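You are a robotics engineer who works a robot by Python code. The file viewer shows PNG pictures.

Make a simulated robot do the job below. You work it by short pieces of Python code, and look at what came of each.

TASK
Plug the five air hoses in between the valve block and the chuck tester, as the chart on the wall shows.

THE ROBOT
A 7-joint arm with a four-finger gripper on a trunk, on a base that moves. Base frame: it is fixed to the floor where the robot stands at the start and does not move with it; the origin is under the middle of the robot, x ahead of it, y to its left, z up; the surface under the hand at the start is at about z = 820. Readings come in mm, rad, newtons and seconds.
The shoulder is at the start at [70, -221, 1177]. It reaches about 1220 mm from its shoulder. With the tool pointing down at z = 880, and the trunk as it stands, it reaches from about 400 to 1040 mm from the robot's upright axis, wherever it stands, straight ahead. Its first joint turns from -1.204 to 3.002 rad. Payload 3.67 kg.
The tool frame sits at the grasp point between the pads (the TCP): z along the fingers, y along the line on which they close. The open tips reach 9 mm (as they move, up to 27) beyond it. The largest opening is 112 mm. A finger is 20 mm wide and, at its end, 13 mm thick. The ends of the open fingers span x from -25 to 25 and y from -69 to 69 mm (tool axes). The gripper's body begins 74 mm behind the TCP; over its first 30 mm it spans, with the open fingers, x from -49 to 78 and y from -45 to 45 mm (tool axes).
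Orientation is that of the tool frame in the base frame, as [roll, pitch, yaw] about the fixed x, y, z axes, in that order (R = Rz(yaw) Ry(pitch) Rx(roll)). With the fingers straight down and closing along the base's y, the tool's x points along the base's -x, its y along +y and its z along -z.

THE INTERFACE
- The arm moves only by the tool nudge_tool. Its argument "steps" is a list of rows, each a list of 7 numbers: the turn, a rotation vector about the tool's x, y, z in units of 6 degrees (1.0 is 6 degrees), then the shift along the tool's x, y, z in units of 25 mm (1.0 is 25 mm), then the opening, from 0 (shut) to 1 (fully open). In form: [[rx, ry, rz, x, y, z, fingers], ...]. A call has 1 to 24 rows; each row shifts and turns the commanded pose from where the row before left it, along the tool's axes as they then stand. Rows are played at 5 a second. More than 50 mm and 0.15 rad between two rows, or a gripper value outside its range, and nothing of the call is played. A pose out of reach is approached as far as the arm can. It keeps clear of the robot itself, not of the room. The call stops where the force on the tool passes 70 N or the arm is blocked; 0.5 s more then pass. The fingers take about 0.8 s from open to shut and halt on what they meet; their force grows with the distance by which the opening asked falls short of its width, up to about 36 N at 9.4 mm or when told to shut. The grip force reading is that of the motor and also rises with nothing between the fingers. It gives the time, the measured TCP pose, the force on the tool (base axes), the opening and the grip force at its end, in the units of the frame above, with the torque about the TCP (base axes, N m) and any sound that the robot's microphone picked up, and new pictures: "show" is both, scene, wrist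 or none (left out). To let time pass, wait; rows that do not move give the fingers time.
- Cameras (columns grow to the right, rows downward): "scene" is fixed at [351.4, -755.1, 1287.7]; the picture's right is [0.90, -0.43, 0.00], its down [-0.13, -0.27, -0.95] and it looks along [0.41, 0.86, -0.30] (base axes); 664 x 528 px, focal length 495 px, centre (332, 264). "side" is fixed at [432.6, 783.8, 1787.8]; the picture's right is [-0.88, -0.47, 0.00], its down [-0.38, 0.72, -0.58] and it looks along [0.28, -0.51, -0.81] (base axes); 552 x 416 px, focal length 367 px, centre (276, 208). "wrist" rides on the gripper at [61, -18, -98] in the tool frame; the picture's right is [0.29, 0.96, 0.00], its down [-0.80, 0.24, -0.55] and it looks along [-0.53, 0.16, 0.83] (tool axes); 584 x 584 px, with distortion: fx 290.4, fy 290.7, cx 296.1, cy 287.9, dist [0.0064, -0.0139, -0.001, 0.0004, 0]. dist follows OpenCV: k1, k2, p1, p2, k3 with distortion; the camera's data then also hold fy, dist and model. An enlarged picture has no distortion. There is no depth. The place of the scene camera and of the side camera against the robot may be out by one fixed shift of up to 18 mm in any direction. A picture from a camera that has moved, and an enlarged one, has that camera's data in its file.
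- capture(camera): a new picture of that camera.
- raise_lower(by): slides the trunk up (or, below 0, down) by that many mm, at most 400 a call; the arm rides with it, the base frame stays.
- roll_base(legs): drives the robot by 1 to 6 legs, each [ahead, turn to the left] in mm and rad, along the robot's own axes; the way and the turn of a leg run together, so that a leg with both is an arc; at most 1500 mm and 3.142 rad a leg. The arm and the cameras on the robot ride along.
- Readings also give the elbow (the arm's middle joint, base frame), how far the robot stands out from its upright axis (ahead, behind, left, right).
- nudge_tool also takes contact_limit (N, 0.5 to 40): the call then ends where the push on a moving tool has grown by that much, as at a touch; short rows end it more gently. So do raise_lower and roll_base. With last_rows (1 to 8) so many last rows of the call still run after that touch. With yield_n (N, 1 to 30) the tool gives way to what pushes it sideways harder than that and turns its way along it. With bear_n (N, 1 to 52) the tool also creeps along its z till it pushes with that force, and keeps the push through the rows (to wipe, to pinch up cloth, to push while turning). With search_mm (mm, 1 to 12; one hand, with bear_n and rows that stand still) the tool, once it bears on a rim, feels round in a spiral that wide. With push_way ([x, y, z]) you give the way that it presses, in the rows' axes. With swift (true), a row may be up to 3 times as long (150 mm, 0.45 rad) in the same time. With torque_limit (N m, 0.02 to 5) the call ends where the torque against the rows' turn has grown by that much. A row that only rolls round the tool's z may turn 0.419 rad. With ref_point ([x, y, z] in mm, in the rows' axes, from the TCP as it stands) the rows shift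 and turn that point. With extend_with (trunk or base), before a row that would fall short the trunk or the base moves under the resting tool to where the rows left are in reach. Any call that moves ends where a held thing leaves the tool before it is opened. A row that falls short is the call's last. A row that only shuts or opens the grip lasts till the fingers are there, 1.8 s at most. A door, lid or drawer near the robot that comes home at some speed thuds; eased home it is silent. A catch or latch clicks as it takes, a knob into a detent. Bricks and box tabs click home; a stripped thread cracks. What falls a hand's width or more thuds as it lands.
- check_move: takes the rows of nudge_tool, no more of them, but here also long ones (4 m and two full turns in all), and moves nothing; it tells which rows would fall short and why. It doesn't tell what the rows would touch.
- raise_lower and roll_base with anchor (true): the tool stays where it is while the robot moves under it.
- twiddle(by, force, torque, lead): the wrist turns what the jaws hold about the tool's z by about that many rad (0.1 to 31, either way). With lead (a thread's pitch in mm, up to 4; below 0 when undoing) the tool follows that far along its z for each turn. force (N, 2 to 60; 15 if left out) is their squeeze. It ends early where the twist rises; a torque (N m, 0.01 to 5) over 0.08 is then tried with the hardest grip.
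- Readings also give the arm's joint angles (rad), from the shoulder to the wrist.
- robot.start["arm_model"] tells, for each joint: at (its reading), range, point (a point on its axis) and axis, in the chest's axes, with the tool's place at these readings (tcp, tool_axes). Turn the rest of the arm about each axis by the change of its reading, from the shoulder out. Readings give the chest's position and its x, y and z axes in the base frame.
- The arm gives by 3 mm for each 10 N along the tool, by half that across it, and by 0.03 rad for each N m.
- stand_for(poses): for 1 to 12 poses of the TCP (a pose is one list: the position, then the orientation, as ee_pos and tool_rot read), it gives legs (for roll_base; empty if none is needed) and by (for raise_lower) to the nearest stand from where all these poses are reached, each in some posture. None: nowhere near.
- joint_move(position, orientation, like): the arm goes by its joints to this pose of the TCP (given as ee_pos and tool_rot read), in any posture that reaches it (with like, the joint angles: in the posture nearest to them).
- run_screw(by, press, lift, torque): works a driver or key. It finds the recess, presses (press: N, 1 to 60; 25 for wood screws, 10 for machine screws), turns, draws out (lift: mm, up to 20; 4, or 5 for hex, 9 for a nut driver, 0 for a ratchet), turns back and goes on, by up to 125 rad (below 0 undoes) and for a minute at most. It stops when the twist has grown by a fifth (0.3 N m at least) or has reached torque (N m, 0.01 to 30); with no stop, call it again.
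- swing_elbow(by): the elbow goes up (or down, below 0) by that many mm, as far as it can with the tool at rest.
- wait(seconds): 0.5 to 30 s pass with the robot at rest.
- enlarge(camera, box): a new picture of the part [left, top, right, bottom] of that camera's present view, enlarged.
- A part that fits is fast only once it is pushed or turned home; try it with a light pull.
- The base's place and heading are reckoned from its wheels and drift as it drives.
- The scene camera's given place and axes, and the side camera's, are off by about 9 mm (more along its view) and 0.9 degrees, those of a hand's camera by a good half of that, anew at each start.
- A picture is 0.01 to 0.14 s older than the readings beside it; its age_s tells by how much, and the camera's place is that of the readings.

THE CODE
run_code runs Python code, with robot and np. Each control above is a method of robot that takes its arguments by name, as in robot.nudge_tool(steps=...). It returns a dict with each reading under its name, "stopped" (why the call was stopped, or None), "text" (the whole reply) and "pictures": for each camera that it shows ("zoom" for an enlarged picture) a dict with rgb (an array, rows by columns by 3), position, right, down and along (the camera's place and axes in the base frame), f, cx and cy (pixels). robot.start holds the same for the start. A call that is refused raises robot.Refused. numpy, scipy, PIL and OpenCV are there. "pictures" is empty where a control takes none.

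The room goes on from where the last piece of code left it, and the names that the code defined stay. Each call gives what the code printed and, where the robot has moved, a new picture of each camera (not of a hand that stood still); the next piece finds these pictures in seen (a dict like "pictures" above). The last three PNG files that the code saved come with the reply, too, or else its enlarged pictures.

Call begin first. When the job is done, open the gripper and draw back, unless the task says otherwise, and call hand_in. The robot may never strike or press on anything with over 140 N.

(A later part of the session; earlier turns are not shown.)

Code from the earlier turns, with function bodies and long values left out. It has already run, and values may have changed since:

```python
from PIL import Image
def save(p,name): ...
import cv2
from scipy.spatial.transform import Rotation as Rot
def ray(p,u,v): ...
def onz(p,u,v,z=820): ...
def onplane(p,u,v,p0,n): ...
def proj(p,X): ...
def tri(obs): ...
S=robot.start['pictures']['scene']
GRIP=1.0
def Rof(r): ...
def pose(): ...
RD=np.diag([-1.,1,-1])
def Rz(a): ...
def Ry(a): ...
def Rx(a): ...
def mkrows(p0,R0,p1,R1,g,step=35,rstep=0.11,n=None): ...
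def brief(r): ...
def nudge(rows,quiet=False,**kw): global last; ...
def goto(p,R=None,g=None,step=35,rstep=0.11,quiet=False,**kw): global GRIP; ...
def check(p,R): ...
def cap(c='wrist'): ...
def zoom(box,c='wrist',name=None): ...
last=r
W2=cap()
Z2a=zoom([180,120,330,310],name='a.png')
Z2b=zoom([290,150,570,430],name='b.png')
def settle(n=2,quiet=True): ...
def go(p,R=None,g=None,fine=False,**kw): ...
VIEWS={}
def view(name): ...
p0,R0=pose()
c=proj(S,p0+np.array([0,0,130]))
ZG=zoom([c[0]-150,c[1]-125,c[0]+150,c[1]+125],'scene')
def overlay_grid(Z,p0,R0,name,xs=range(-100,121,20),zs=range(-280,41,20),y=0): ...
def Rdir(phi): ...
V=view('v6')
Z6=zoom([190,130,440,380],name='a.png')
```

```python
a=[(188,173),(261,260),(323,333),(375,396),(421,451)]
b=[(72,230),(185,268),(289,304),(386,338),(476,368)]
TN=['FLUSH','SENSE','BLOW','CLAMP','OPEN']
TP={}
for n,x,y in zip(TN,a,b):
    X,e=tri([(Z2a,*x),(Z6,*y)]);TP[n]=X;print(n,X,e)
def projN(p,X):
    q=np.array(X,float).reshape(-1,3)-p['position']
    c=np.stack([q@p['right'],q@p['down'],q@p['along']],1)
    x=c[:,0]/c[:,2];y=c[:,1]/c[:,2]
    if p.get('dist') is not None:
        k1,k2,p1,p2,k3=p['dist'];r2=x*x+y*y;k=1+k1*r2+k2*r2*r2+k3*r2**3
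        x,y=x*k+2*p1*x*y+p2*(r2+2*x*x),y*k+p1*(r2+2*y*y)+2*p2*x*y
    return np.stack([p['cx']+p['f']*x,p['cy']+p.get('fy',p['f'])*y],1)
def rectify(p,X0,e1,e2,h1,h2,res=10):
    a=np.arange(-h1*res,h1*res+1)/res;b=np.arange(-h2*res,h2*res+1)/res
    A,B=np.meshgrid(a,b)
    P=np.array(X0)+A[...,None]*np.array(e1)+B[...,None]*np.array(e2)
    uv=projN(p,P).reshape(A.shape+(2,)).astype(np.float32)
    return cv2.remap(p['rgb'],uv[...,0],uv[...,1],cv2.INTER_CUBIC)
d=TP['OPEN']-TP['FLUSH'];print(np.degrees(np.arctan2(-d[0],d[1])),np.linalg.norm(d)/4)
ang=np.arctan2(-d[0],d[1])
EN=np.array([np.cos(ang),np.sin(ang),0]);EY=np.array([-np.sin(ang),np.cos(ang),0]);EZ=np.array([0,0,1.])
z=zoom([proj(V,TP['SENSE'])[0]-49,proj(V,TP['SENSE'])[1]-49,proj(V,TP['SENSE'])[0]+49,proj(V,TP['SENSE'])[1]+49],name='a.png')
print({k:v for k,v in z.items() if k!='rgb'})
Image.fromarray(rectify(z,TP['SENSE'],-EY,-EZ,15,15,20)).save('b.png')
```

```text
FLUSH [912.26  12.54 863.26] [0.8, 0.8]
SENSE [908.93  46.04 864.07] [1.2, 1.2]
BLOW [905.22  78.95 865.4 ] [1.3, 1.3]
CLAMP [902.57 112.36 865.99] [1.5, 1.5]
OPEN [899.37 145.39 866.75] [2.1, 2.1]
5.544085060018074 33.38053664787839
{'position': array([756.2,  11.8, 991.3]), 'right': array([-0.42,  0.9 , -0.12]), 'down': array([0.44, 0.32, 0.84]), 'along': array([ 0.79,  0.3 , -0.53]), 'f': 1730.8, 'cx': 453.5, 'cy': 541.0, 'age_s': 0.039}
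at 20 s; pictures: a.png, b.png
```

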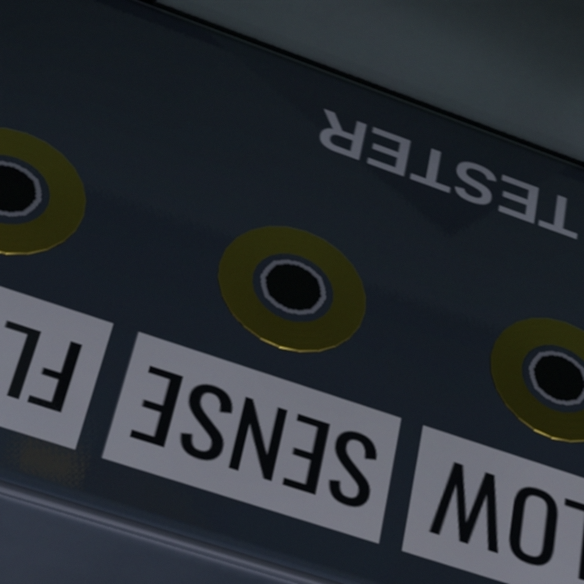

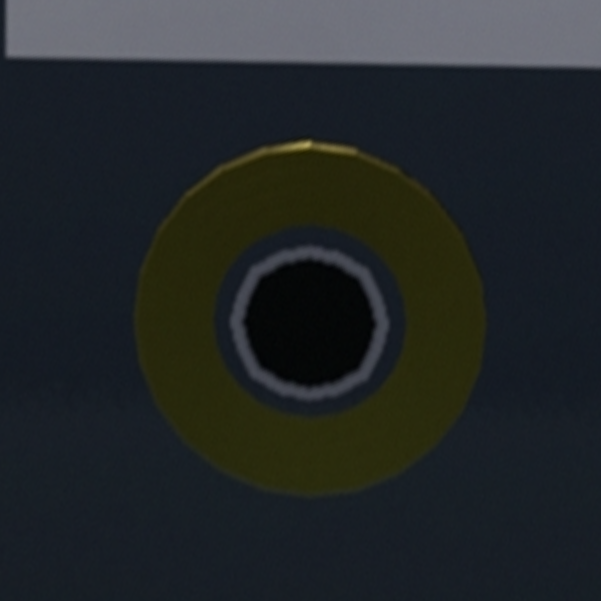

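```python
OBS=[]
def find_socket(z,X0,dbg=None,h=16):
    res=10
    im=rectify(z,X0,-EY,-EZ,h,h,res).astype(np.float32)
    yel=(im[...,0]+im[...,1])/2-im[...,2]
    g=np.arange(-110,111)/res;A,B=np.meshgrid(g,g);Rr=np.hypot(A,B)
    T=(1/(1+np.exp((Rr-8.75)/0.12))*1/(1+np.exp((4.75-Rr)/0.12))).astype(np.float32)
    m=cv2.matchTemplate(yel,T,cv2.TM_CCOEFF_NORMED)
    j,i=np.unravel_index(m.argmax(),m.shape);s1=m.max()
    a=(i+110)/res-h;b=(j+110)/res-h
    X1=X0-EY*a-EZ*b
    res=20
    im=rectify(z,X1,-EY,-EZ,7,7,res).astype(np.float32).mean(2)
    g=np.arange(-92,93)/res;A,B=np.meshgrid(g,g);Rr=np.hypot(A,B)
    T=(np.exp(-((Rr-3.55)/0.4)**2)-0.35*(Rr<3.1)).astype(np.float32)
    m=cv2.matchTemplate(im,T,cv2.TM_CCOEFF_NORMED)
    j,i=np.unravel_index(m.argmax(),m.shape);s2=m.max()
    a2=(i+92)/res-7;b2=(j+92)/res-7
    X2=X1-EY*a2-EZ*b2
    return X2,s1,s2,(round(a2,2),round(b2,2))
def obs_sockets(tag,pts,verbose=True):
    V=cap()
    for n,X in pts.items():
        u,v=projN(V,X)[0]
        if not(20<u<564 and 20<v<420): continue
        hw=49
        u=min(max(u,hw),584-hw);v=min(max(v,hw),584-hw)
        z=zoom([u-hw,v-hw,u+hw,v+hw])
        X2,s1,s2,dd=find_socket(z,X)
        ok=s1>0.75 and s2>0.55
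        if verbose: print(tag,n,X2-X,round(s1,2),round(s2,2),dd,ok)
        if ok:
            Rc=np.stack([z['right'],z['down'],z['along']],1)
            dcam=Rc.T@(X2-z['position']);dcam/=np.linalg.norm(dcam)
            OBS.append(dict(tag=tag,n=n,o=z['position'].copy(),Rc=Rc,d=dcam,z=z,pose=pose()))
obs_sockets('v6',TP)
r=go([850,20,935],Rz(55)@Ry(-20)@RD); obs_sockets('v7',TP)
r=go([860,30,950],Rz(75)@RD); obs_sockets('v8',TP)
r=go([855,40,945],Rz(10)@RD); obs_sockets('v9',TP)
```

```text
v6 FLUSH [ 0.03 -0.35 -1.05] 0.98 0.94 (np.float64(0.05), np.float64(0.25)) True
v6 SENSE [ 0.04 -0.45 -1.15] 0.98 0.96 (np.float64(-0.05), np.float64(0.25)) True
v6 BLOW [ 0.04 -0.4  -1.4 ] 0.98 0.97 (np.float64(-0.1), np.float64(0.2)) True
v6 CLAMP [ 0.05 -0.55 -1.85] 0.98 0.97 (np.float64(-0.15), np.float64(0.25)) True
v6 OPEN [ 0.08 -0.85 -1.95] 0.98 0.97 (np.float64(-0.15), np.float64(0.15)) True
t 22.8 pos [850.4, 18.1, 934.0] rot [3.141, 0.353, -2.179] F [-0.1, -0.8, -0.1] T [0.01, 0.02, -0.01] w 112.1 gf 0.0  
   > mean force: [0.37, -0.53, -0.3]
   > joints allow a turn about the tool's z of: [3.491, -2.967]
v7 FLUSH [-0.12  1.24 -5.2 ] 0.95 0.88 (np.float64(-0.15), np.float64(0.4)) True
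v7 SENSE [-0.14  1.49 -4.8 ] 0.96 0.93 (np.float64(-0.2), np.float64(0.4)) True
v7 BLOW [-0.13  1.29 -4.35] 0.97 0.96 (np.float64(-0.3), np.float64(0.35)) True
v7 CLAMP [-0.18  1.89 -4.65] 0.96 0.97 (np.float64(-0.3), np.float64(0.35)) True
v7 OPEN [-0.16  1.64 -4.35] 0.96 0.97 (np.float64(-0.35), np.float64(0.35)) True
t 24.9 pos [860.1, 30.4, 951.8] rot [3.138, 0.0, -1.833] F [0.6, -0.1, 0.1] T [0.0, -0.02, 0.0] w 112.1 gf 0.0  
   > mean force: [0.11, 0.35, 0.12]
   > joints allow a turn about the tool's z of: [2.793, -2.618]
v8 FLUSH [-0.01  0.15 -0.8 ] 0.94 0.94 (np.float64(-0.15), np.float64(0.8)) True
v8 SENSE [ 0.05 -0.5   0.85] 0.94 0.94 (np.float64(-0.3), np.float64(0.85)) True
v8 BLOW [ 0.21 -2.19  3.45] 0.93 0.89 (np.float64(-0.4), np.float64(0.75)) True
v8 CLAMP [ 0.28 -2.84  3.05] 0.91 0.87 (np.float64(-0.45), np.float64(0.75)) True
v8 OPEN [ 0.48 -4.93  4.4 ] 0.86 0.82 (np.float64(-0.05), np.float64(0.6)) True
t 28.1 pos [854.3, 39.8, 944.4] rot [3.139, 0.001, -2.967] F [0.5, 0.7, -0.4] T [-0.02, 0.01, -0.02] w 112.1 gf 0.2  
   > mean force: [-0.45, 0.36, 0.01]
   > joints allow a turn about the tool's z of: [1.571, -3.84]
v9 FLUSH [-0.1   1.   -1.85] 0.98 0.86 (np.float64(0.0), np.float64(0.35)) True
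v9 SENSE [-0.11  1.14 -1.55] 0.98 0.9 (np.float64(-0.05), np.float64(0.35)) True
v9 BLOW [-0.12  1.24 -1.05] 0.98 0.94 (np.float64(-0.05), np.float64(0.35)) True
v9 CLAMP [-0.12  1.19 -1.6 ] 0.98 0.96 (np.float64(-0.2), np.float64(0.3)) True
v9 OPEN [-0.08  0.8  -1.4 ] 0.71 0.96 (np.float64(-0.3), np.float64(0.2)) False
at 28 s; pictures: scene, wrist, side, 083_zoom.png, 084_zoom.png, 085_zoom.png
```

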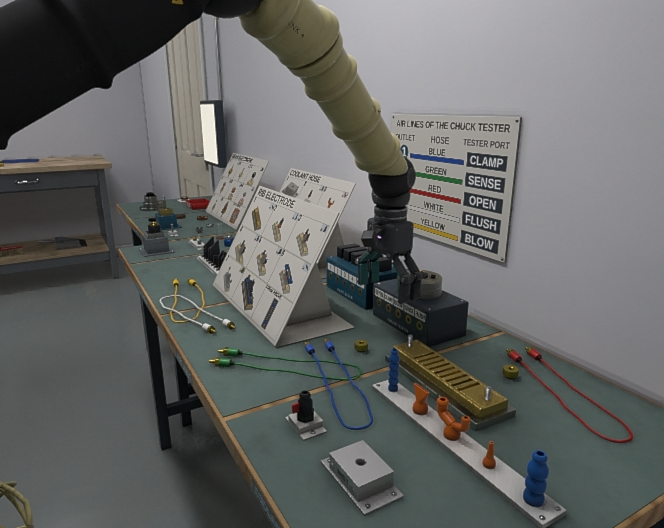

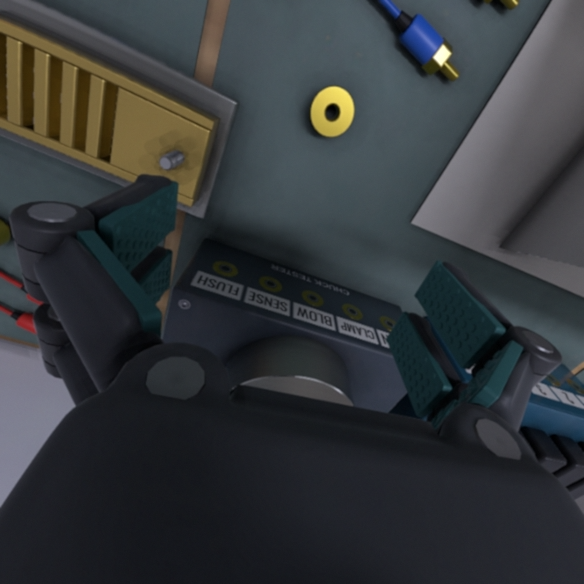

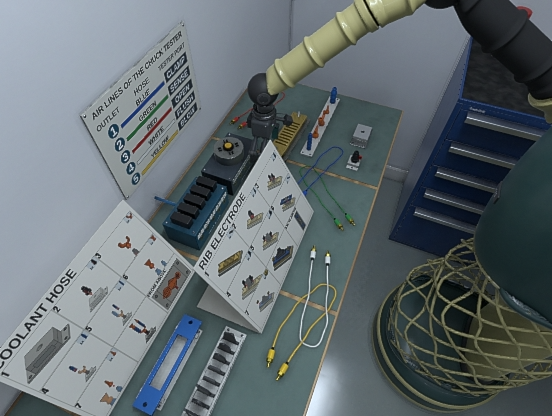

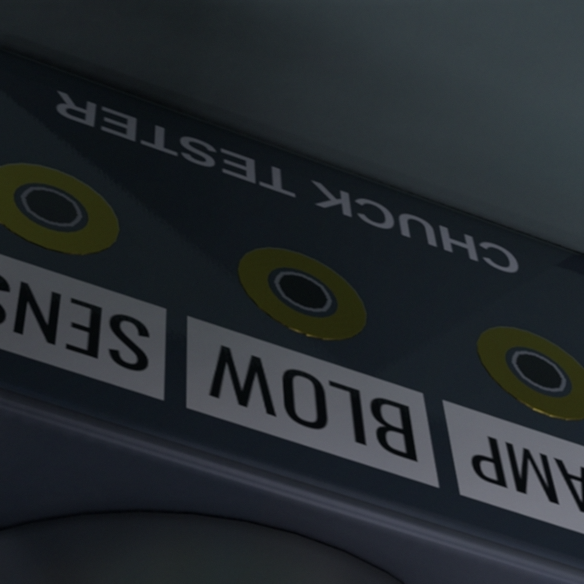

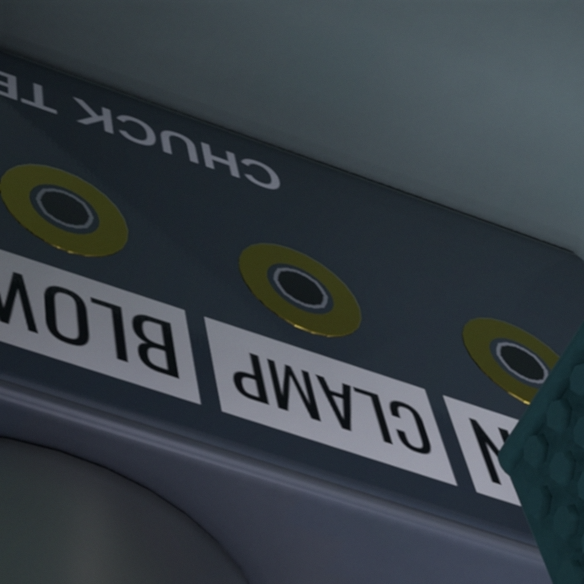

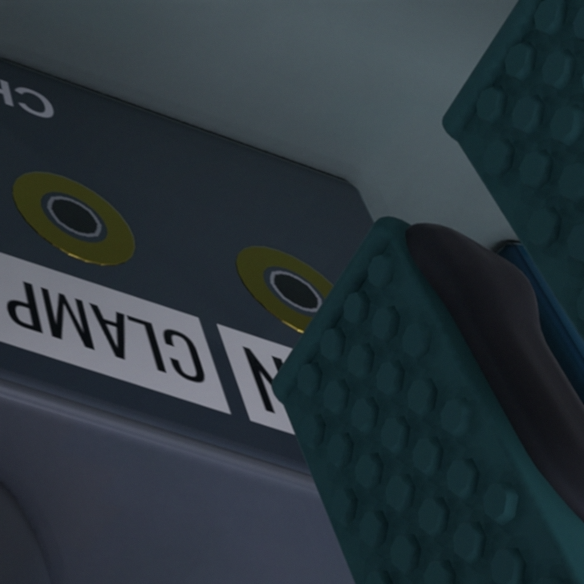

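```python
r=go([850,10,940],Rz(-30)@Ry(-15)@RD); obs_sockets('v10',TP,False)
r=go([790,10,910],Rz(15)@Ry(-42)@RD); obs_sockets('v11',TP,False)
r=go([800,-10,960],Rz(20)@Rx(20)@Ry(-10)@RD); obs_sockets('v12',TP,False)
from scipy.optimize import least_squares
def bundle(OBS,init,prior=True):
    names=sorted(set(o['n'] for o in OBS))
    def f(x):
        dR=Rot.from_rotvec(x[:3]).as_matrix();dt=x[3:6]
        res=[]
        for o in OBS:
            X=x[6+3*names.index(o['n']):][:3]
            c=dR.T@(o['Rc'].T@(X-o['o'])-dt)
            res+=list((c[:2]/c[2]-o['d'][:2]/o['d'][2])*c[2])
        return np.array(res+list(x[:3]/0.01*0.3)+list(x[3:6]/5*0.3))
    x0=np.concatenate([np.zeros(6)]+[init[n] for n in names])
    s=least_squares(f,x0)
    cov=np.linalg.inv(s.jac.T@s.jac)*np.mean(s.fun**2)
    print('rms',np.sqrt(np.mean(s.fun[:-6]**2)),'rot deg',np.degrees(s.x[:3]),'t',s.x[3:6],'sd',np.sqrt(np.diag(cov))[3:9])
    P={n:s.x[6+3*i:9+3*i] for i,n in enumerate(names)}
    rr=s.fun[:-6].reshape(-1,2)
    for t in sorted(set(o['tag'] for o in OBS)):
        idx=[i for i,o in enumerate(OBS) if o['tag']==t];print(t,len(idx),rr[idx].mean(0),rr[idx].std(0))
    return s.x[:6],P
HE,P=bundle(OBS,TP)
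for n in TN: print(n,P[n])
save(cap(),'a.png')
```

```text
t 30.3 pos [852.5, 9.4, 939.8] rot [-3.14, 0.265, 2.617] F [0.2, -0.6, 1.6] T [-0.02, 0.0, 0.01] w 112.1 gf 0.2  
   > mean force: [-0.01, 0.08, 0.11]
   > joints allow a turn about the tool's z of: [0.175, -4.712]
t 34.5 pos [789.5, 9.6, 910.6] rot [-3.141, 0.73, -2.881] F [0.3, 0.0, 0.3] T [-0.02, 0.03, -0.03] w 112.1 gf 0.0  
   > mean force: [0.09, 0.04, 0.14]
   > joints allow a turn about the tool's z of: [2.443, -5.76]
t 37.1 pos [799.1, -11.1, 960.2] rot [2.786, 0.169, -2.854] F [-0.5, 0.0, -0.8] T [-0.02, -0.01, 0.02] w 112.1 gf 0.0  
   > mean force: [0.54, -0.15, -0.3]
   > joints allow a turn about the tool's z of: [0.349, -5.76]
rms 0.6954807997589078 rot deg [ 0.52 -0.41 -0.33] t [ 0.91  0.83 -5.3 ] sd [1.3  1.39 1.19 0.68 0.68 0.85]
v10 5 [ 0.08 -0.63] [0.07 0.1 ]
v11 5 [-0.12 -0.12] [0.2  0.06]
v12 5 [-0.03 -0.12] [0.24 0.25]
v6 5 [1.08 0.28] [0.06 0.1 ]
v7 5 [-1.16  0.72] [0.1  0.09]
v8 5 [ 1.04 -0.61] [0.11 0.25]
v9 4 [-1.11  0.6 ] [0.05 0.12]
FLUSH [914.2   10.47 859.16]
SENSE [911.27  45.55 859.18]
BLOW [908.35  80.52 859.26]
CLAMP [905.46 115.44 859.27]
OPEN [902.86 150.23 859.31]
at 37 s; pictures: scene, wrist, side, a.png
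```

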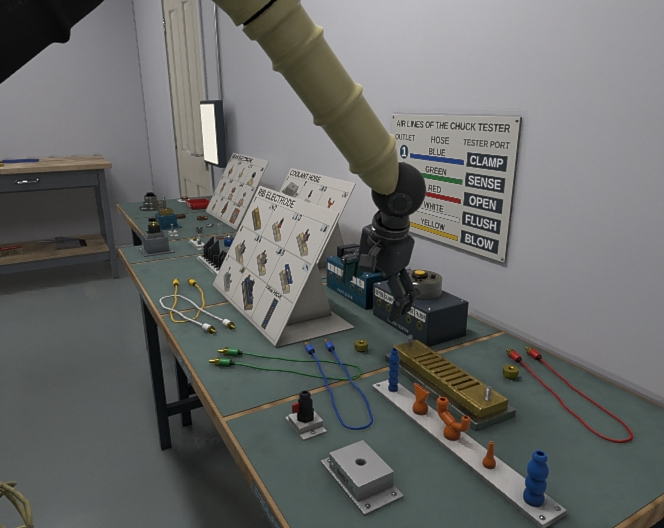

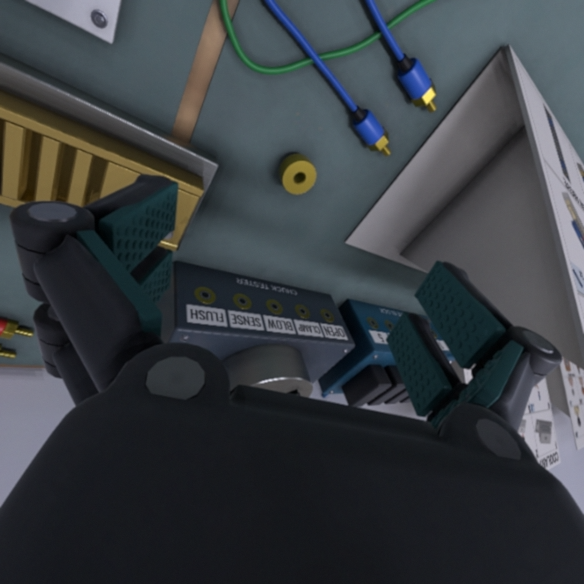

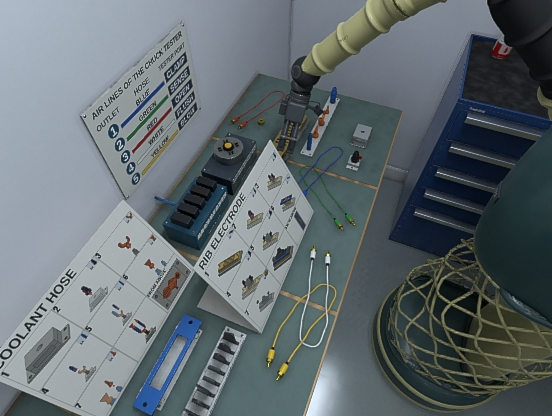

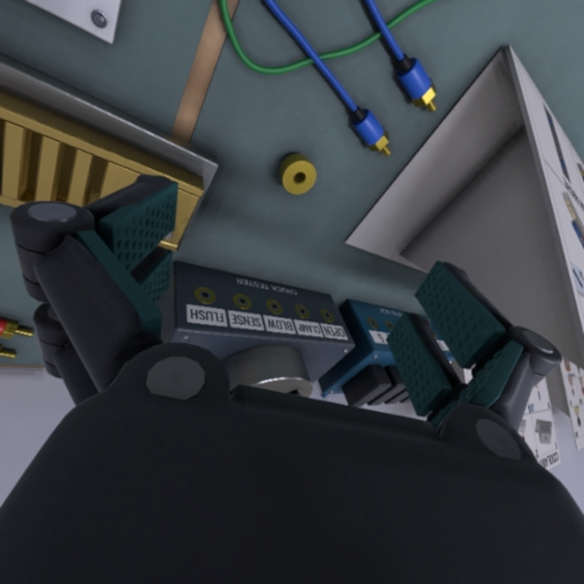

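```python
TP={n:P[n].copy() for n in TN}
d=TP['OPEN']-TP['FLUSH'];ang=np.arctan2(-d[0],d[1]);print(np.degrees(ang))
EN=np.array([np.cos(ang),np.sin(ang),0]);EY=np.array([-np.sin(ang),np.cos(ang),0])
def fix(p):
    if p.get('fixed'): return p
    q=dict(p);Rc=np.stack([p['right'],p['down'],p['along']],1)
    q['position']=p['position']+Rc@HE[3:];Rn=Rc@Rot.from_rotvec(HE[:3]).as_matrix()
    q['right'],q['down'],q['along']=Rn.T;q['fixed']=True;q['raw']=p
    return q
ZA=fix(zoom([330,20,584,274],name='a.png'))
VP={}
for i,(u,v) in enumerate([(69,307),(90,330),(108,352),(124,371),(137,388)]):
    VP[str(5-i)]=onplane(fix(Z2b),u,v,TP['OPEN'],EN);print(5-i,VP[str(5-i)])
go([850,40,990],Rz(50)@RD,g=0.7)
r=go([865,150,975],Rz(55)@Ry(-10)@RD,g=0.7)
view('v13')
ZB=fix(zoom([200,140,420,360],name='b.png'))
```

```text
4.63763224672114
5 [896.86 224.24 862.82]
4 [893.98 259.74 861.43]
3 [891.19 294.11 861.95]
2 [888.45 327.89 861.99]
1 [886.   358.07 863.42]
t 39.7 pos [839.1, 31.3, 982.7] rot [3.078, 0.048, -2.386] F [0.2, -0.7, -0.7] T [0.0, 0.0, 0.01] w 78.1 gf 0.0  
   > mean force: [-0.18, -0.1, 0.28]
   > joints allow a turn about the tool's z of: [0.0, -5.411]
t 40.5 pos [839.1, 31.4, 982.7] rot [3.078, 0.048, -2.386] F [-0.8, -0.3, -0.3] T [0.01, 0.01, -0.01] w 78.1 gf 0.1  
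   > mean force: [-0.06, 0.06, -0.15]
   > joints allow a turn about the tool's z of: [0.0, -5.411]
at 41 s; pictures: scene, wrist, side, a.png, b.png
```

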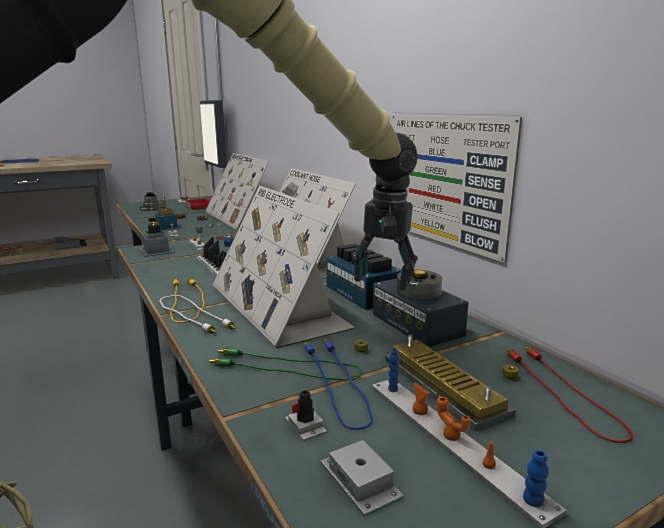

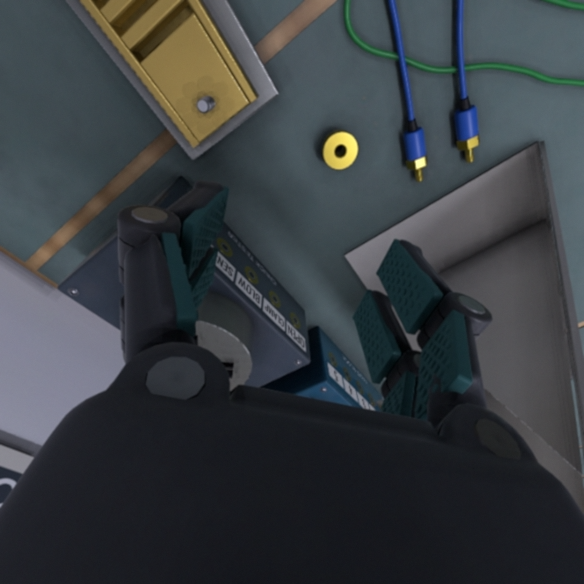

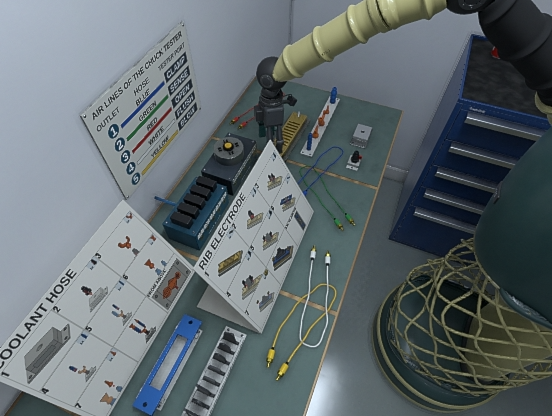

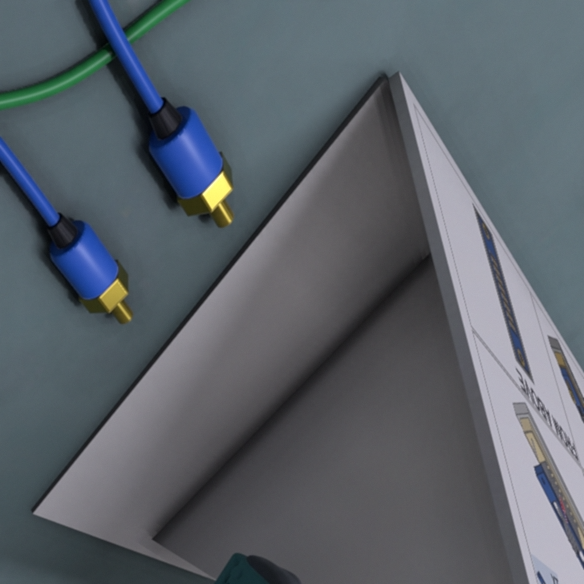

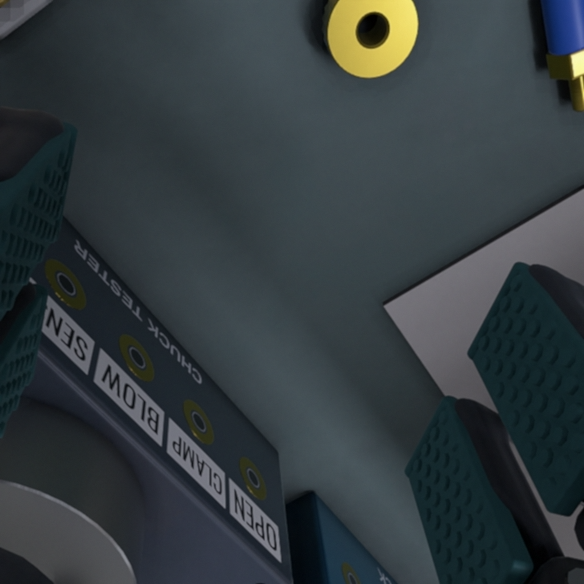

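```python
print(last['text'])
check([865,150,975],Rz(55)@Ry(-10)@RD)
check([839,31,1030],Rof(last))
```

```text
t: 40.5
ee_pos: [839.1, 31.4, 982.7]
tool_rot: [3.078, 0.048, -2.386]
force: [-0.8, -0.3, -0.3]
mean force: [-0.06, 0.06, -0.15]
ft_torque: [0.01, 0.01, -0.01]
grip_width: 78.1
grasp_force: 0.1
joint angles: [2.318, -0.311, 0.089, 1.421, -2.85, 0.869, 2.485]
elbow: [457.3, -59.8, 1487.0]
joints allow a turn about the tool's z of: [0.0, -5.411]
trunk travel left (down, up): [-625.0, 215.0]
robot x, y, heading: [-1.7, 2.1, -0.002]
stands out: [900.0, 280.0, 300.0, 306.0]
chest position: [-0.3, -0.3, 1176.5]
chest axes: [[1.0, 0.0, -0.0002], [0.0, 1.0, 0.0001], [0.0002, -0.0001, 1.0]]
would fall short: row 1, 2, 3, 4, 5, 6, 7, 8, 9, 10, 11, 12 (row 1: the arm would meet the robot's body; short by 10.0 mm and 0.017 rad; another posture of the arm reaches the last pose; with extend_with the robot looks for a place from which the rows are in reach)
would fall short: row 1, 2, 3, 4, 5, 6, 7, 8, 9, 10, 11, 12 (row 1: the arm would meet the robot's body; short by 4.0 mm and 0.0 rad; another posture of the arm reaches the last pose; with extend_with the robot looks for a place from which the rows are in reach)
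at 41 s; pictures: scene, wrist, side
```

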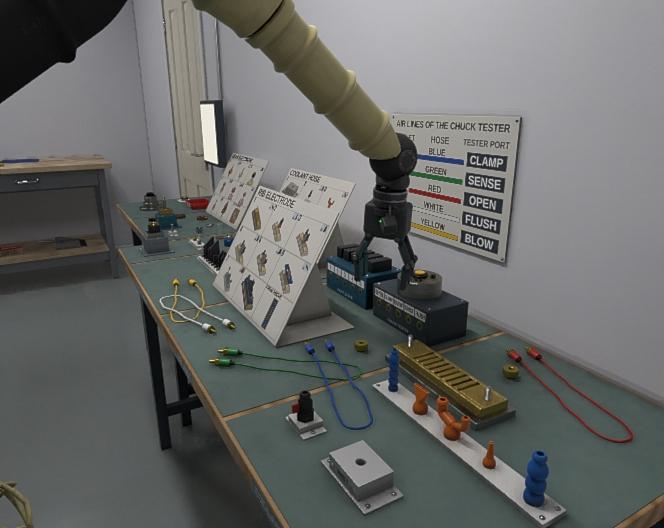

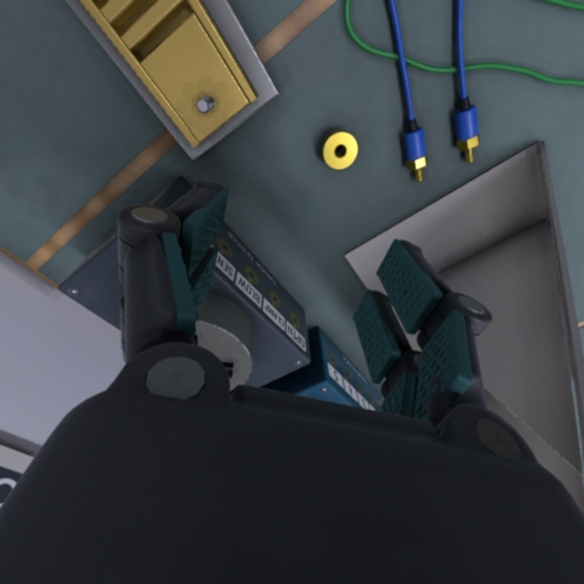

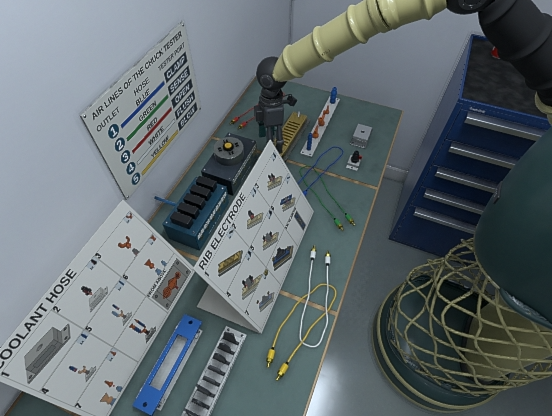

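```python
V13=fix(VIEWS['v13'])
O=TP['OPEN'].copy();O[2]=0
def loc(X): X=np.array(X)-O; return np.array([X@EN,X@EY,X[2]])
g0,e=tri([(fix(Z2b),187,229),(fix(VIEWS['v3']),322,98),(ZA,153,539)]);print(g0,e,loc(g0))
print('base corner',loc(tri([(fix(W2),352,218),(fix(VIEWS['v3']),308,13),(V13,345,256),(ZA,33,513)])[0]))
print('front corner',loc(tri([(fix(Z2b),557,18),(ZA,393,72),(V13,541,141)])[0]))
ZC=fix(zoom([400,330,584,514],name='a.png'))
ZD=fix(zoom([390,90,495,195],name='b.png'))
for u,v in [(490,400),(555,462)]: print(loc(onplane(V13,u,v,g0,EY)))
for u,v in [(230,335),(290,400),(345,470)]: print(loc(onplane(fix(Z2b),u,v,g0,EY)))
V3=fix(VIEWS['v3'])
for u,v in [(427,0),(421,100),(413,200),(404,300),(396,414)]: print('top',loc(onz(V3,u,v,1082)))
r=robot.raise_lower(by=210);last=r;brief(r)
r=robot.joint_move(position=[664.7,-181.1,1400],orientation=[-3.141,0,3.141],like=robot.start['joint angles']);last=r;brief(r);print(r['joint angles'])
```

```text
[813.91 213.89 819.85] [0.7, 0.4, 0.4] [-83.51  70.64 819.85]
base corner [-74.09 -12.36 819.46]
front corner [-260.38  -16.6   825.05]
[-122.67   70.64  963.96]
[-135.69   70.64 1011.26]
[-105.15   70.64  902.65]
[-131.85   70.64  944.04]
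[-151.16   70.64  979.85]
top [-116.63   35.52 1082.  ]
top [-117.03   74.   1082.  ]
top [-116.98  125.71 1082.  ]
top [-116.3   201.44 1082.  ]
top [-117.26  347.46 1082.  ]
t 43.6 pos [838.4, 31.1, 1192.8] rot [3.078, 0.048, -2.386] F [0.2, 0.2, -0.5] T [0.01, 0.0, 0.0] w 78.1 gf 0.1  
t 49.2 pos [665.9, -180.1, 1399.2] rot [-3.138, -0.001, 3.141] F [-0.4, 0.2, 0.3] T [0.0, -0.01, 0.02] w 78.1 gf 0.1  
[2.85, -0.052, 0.04, 1.906, 0.045, -0.942, 0.028]
at 49 s; pictures: scene, wrist, side, a.png, b.png
```

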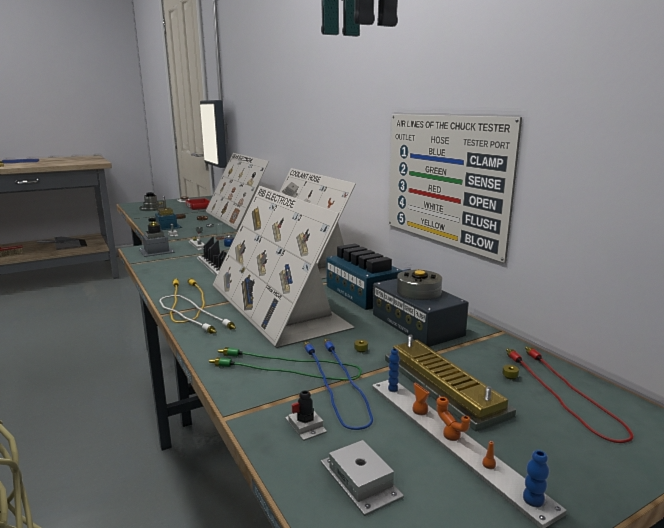

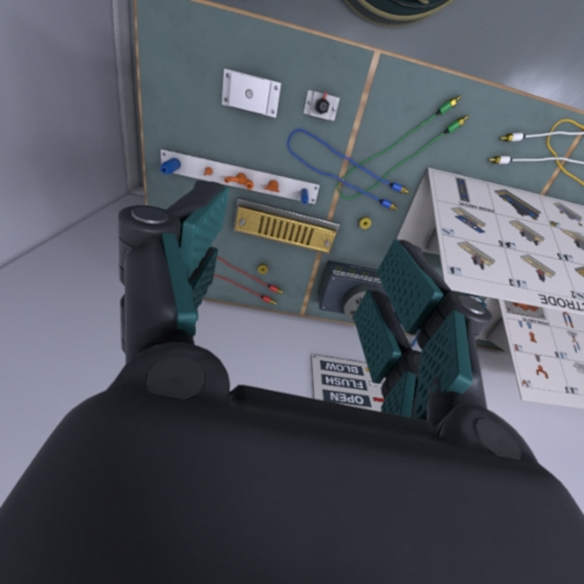

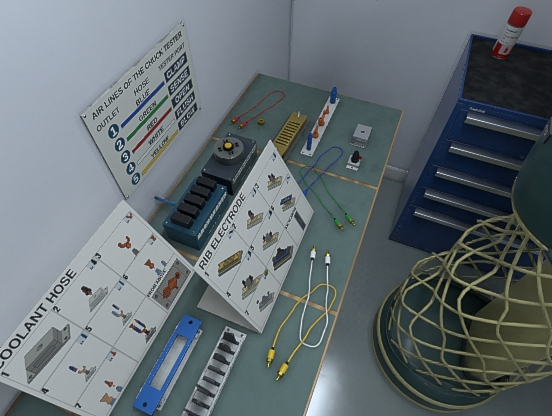

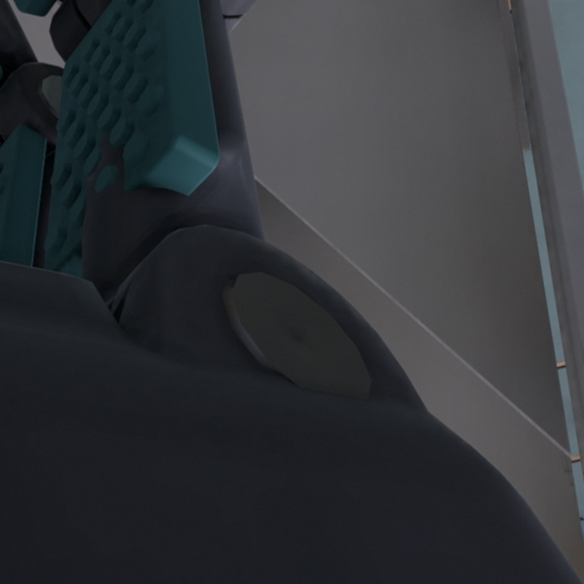

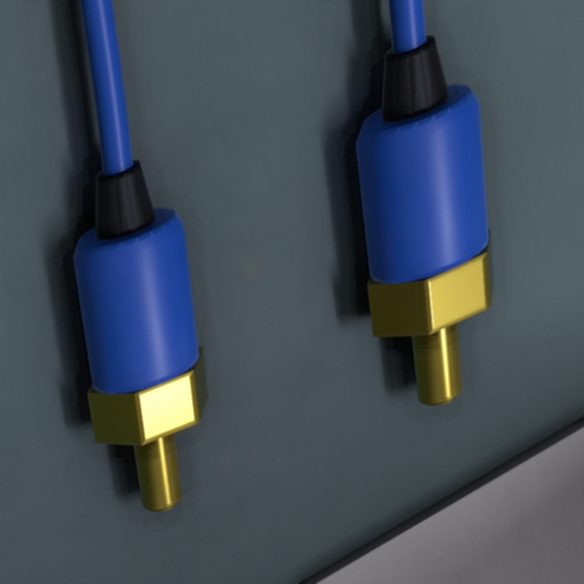

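```python
for nm,pts in dict(R=[(410,50),(421,108),(428,262),(433,318),(441,400)],L=[(118,172),(130,228),(142,377),(151,425),(164,508)]).items():
    Q=[onz(ZD,u,v,828.5) for u,v in pts];print(nm,Q[0],Q[-1],[round(float(np.linalg.norm(q-Q[-1])),1) for q in Q])
print('dia',np.linalg.norm(onz(ZD,361,200,828.5)-onz(ZD,485,180,828.5)),'pin',np.linalg.norm(onz(ZD,415,365,828.5)-onz(ZD,461,358,828.5)),'hose',np.linalg.norm(onz(ZD,390,20,828.5)-onz(ZD,424,15,828.5)))
V4=fix(VIEWS['v4']);im=V4['rgb'].copy()
for x in [-48,-32,-15,0,15,32,48]:
    u,v=projN(V4,V4['tcp']+V4['R']@np.array([x,0,20]))[0];cv2.circle(im,(int(u),int(v)),2,(255,0,0),-1)
Image.fromarray(cv2.resize(im[100:420,150:470],None,fx=2.5,fy=2.5,interpolation=cv2.INTER_CUBIC)).save('a.png')
r=robot.roll_base(legs=[[0,1.3],[155,0],[0,-0.78]]);last=r;brief(r);print(r['robot x, y, heading'])
```

```text
R [697.66  48.29 828.5 ] [701.98  97.42 828.5 ] [49.3, 41.6, 20.9, 12.7, 0.0]
L [736.46  42.48 828.5 ] [743.39  91.79 828.5 ] [49.8, 42.1, 21.1, 13.5, 0.0]
dia 17.20039906978449 pin 6.774358370099173 hose 4.475494140901999
t 56.1 pos [703.1, 329.3, 1400.6] rot [-3.138, 0.0, -2.607] F [0.4, 0.0, -0.1] T [-0.03, 0.01, 0.0] w 78.1 gf 0.1  
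[39.4, 146.0, 0.537]
at 56 s; pictures: scene, wrist, side, a.png
```

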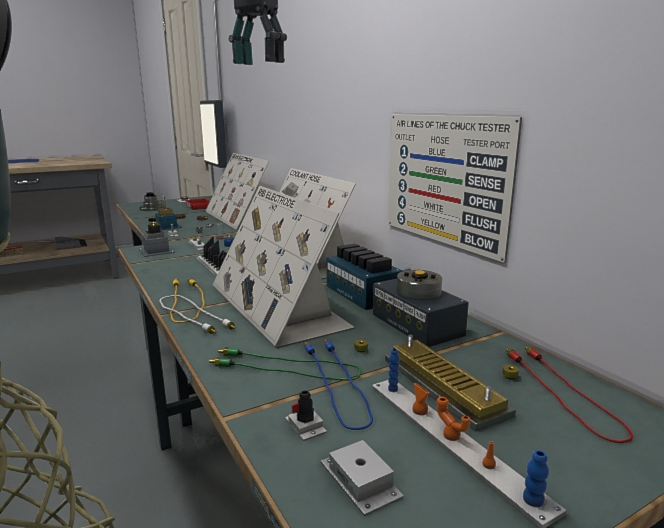

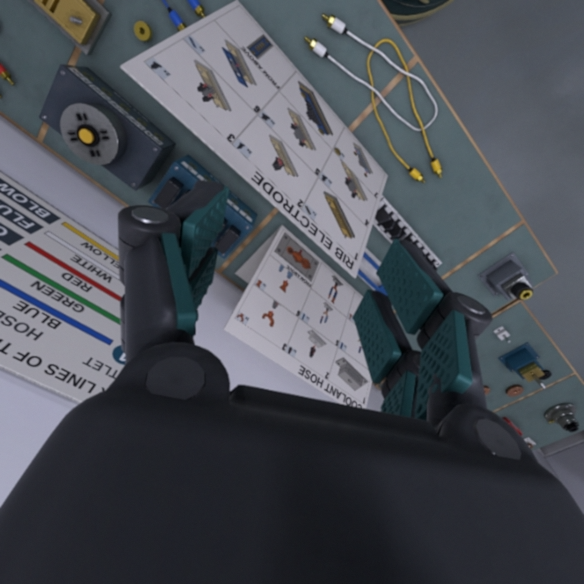

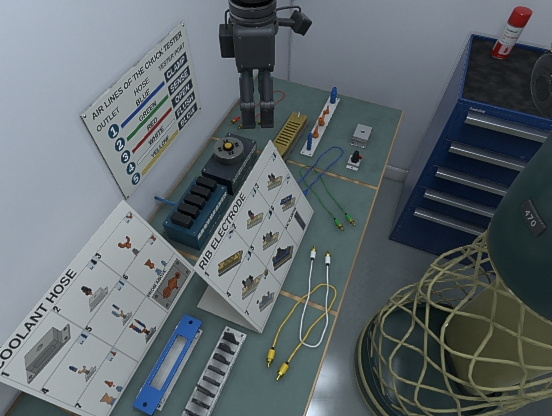

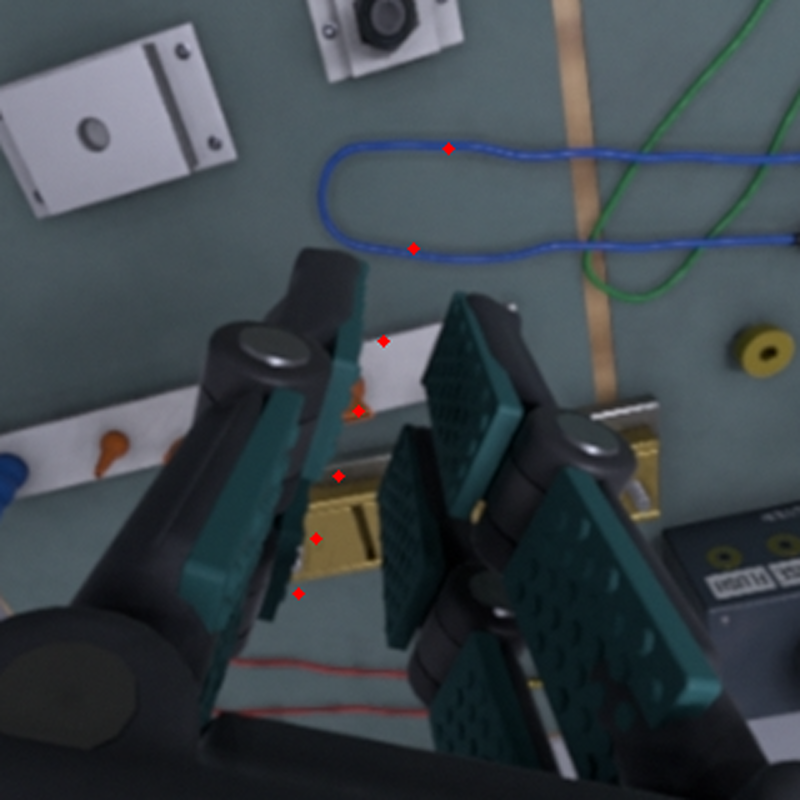

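```python
zoom([295,0,485,190],name='a.png')
class Halt(Exception): pass
def go(p,R=None,g=None,fine=False,quiet=False,pre=True,tol=9,**kw):
    global GRIP
    p=np.array(p,float);p0,R0=pose()
    if R is None: R=R0
    if pre:
        n=int(min(24,max(2,np.linalg.norm(p-p0)/30,np.linalg.norm(Rot.from_matrix(R0.T@R).as_rotvec())/0.1)))
        t=robot.check_move(steps=mkrows(p0,R0,p,R,GRIP,n=n))['text']
        if 'every row' not in t: raise Halt(t)
    r=goto(p,R,g,quiet=True,**kw)
    if r['stopped']: raise Halt(r['stopped'])
    r=settle()
    p0,R0=pose()
    if np.linalg.norm(p0-p)>tol or np.linalg.norm(Rot.from_matrix(R0.T@R).as_rotvec())>0.04:
        brief(r);raise Halt('fell short')
    if fine:
        for k in range(2):
            p0,R0=pose()
            if np.linalg.norm(p0-p)<0.35 and np.linalg.norm(Rot.from_matrix(R0.T@R).as_rotvec())<0.003: break
            r=nudge(mkrows(p0,R0,p,R,GRIP)+[[0,0,0,0,0,0,GRIP]]*3,quiet=True)
    if not quiet: st()
    return r
def st():
    p0,R0=pose()
    print('pos',p0,'loc',loc(p0),'xdir %.1f'%np.degrees(np.arctan2(R0[1,0],R0[0,0])),'z',R0[:,2],'F',last.get('mean force',last['force']),'w',last['grip_width'],'gf',last['grasp_force'],'q',np.array(last['joint angles']))
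go([760,-20,1200],Rdir(200),g=1.0)
go([820,10,1000],Rdir(200))
go([845,35,940],Rz(15)@Ry(-15)@RD)
V=fix(cap());im=V['rgb'].copy()
for n in TN:
    u,v=projN(V,TP[n])[0];cv2.circle(im,(int(u),int(v)),2,(255,0,0),-1)
Image.fromarray(im).save('b.png')
```

```text
pos [ 763.2  -21.9 1198.7] loc [-153.12 -160.28 1198.7 ] xdir -159.9 z [-0.  0. -1.] F [-0.05, 0.52, 0.08] w 111.7 gf 0.1 q [ 2.73  0.33 -0.46  2.12 -0.18 -0.52 -0.21]
pos [ 819.     9.8 1001.7] loc [ -94.94 -133.19 1001.7 ] xdir -159.9 z [ 0.    0.01 -1.  ] F [-0.21, 0.15, -0.19] w 111.7 gf 0.0 q [ 2.3   0.43 -0.3   1.94 -0.15 -0.28 -0.18]
pos [842.6  34.3 941.6] loc [ -69.44 -110.68  941.6 ] xdir -165.0 z [ 0.25  0.06 -0.97] F [0.12, -0.04, -0.4] w 111.7 gf 0.0 q [ 2.18  0.44 -0.24  1.96 -0.11  0.11 -0.12]
at 64 s; pictures: scene, wrist, side, a.png, b.png
```

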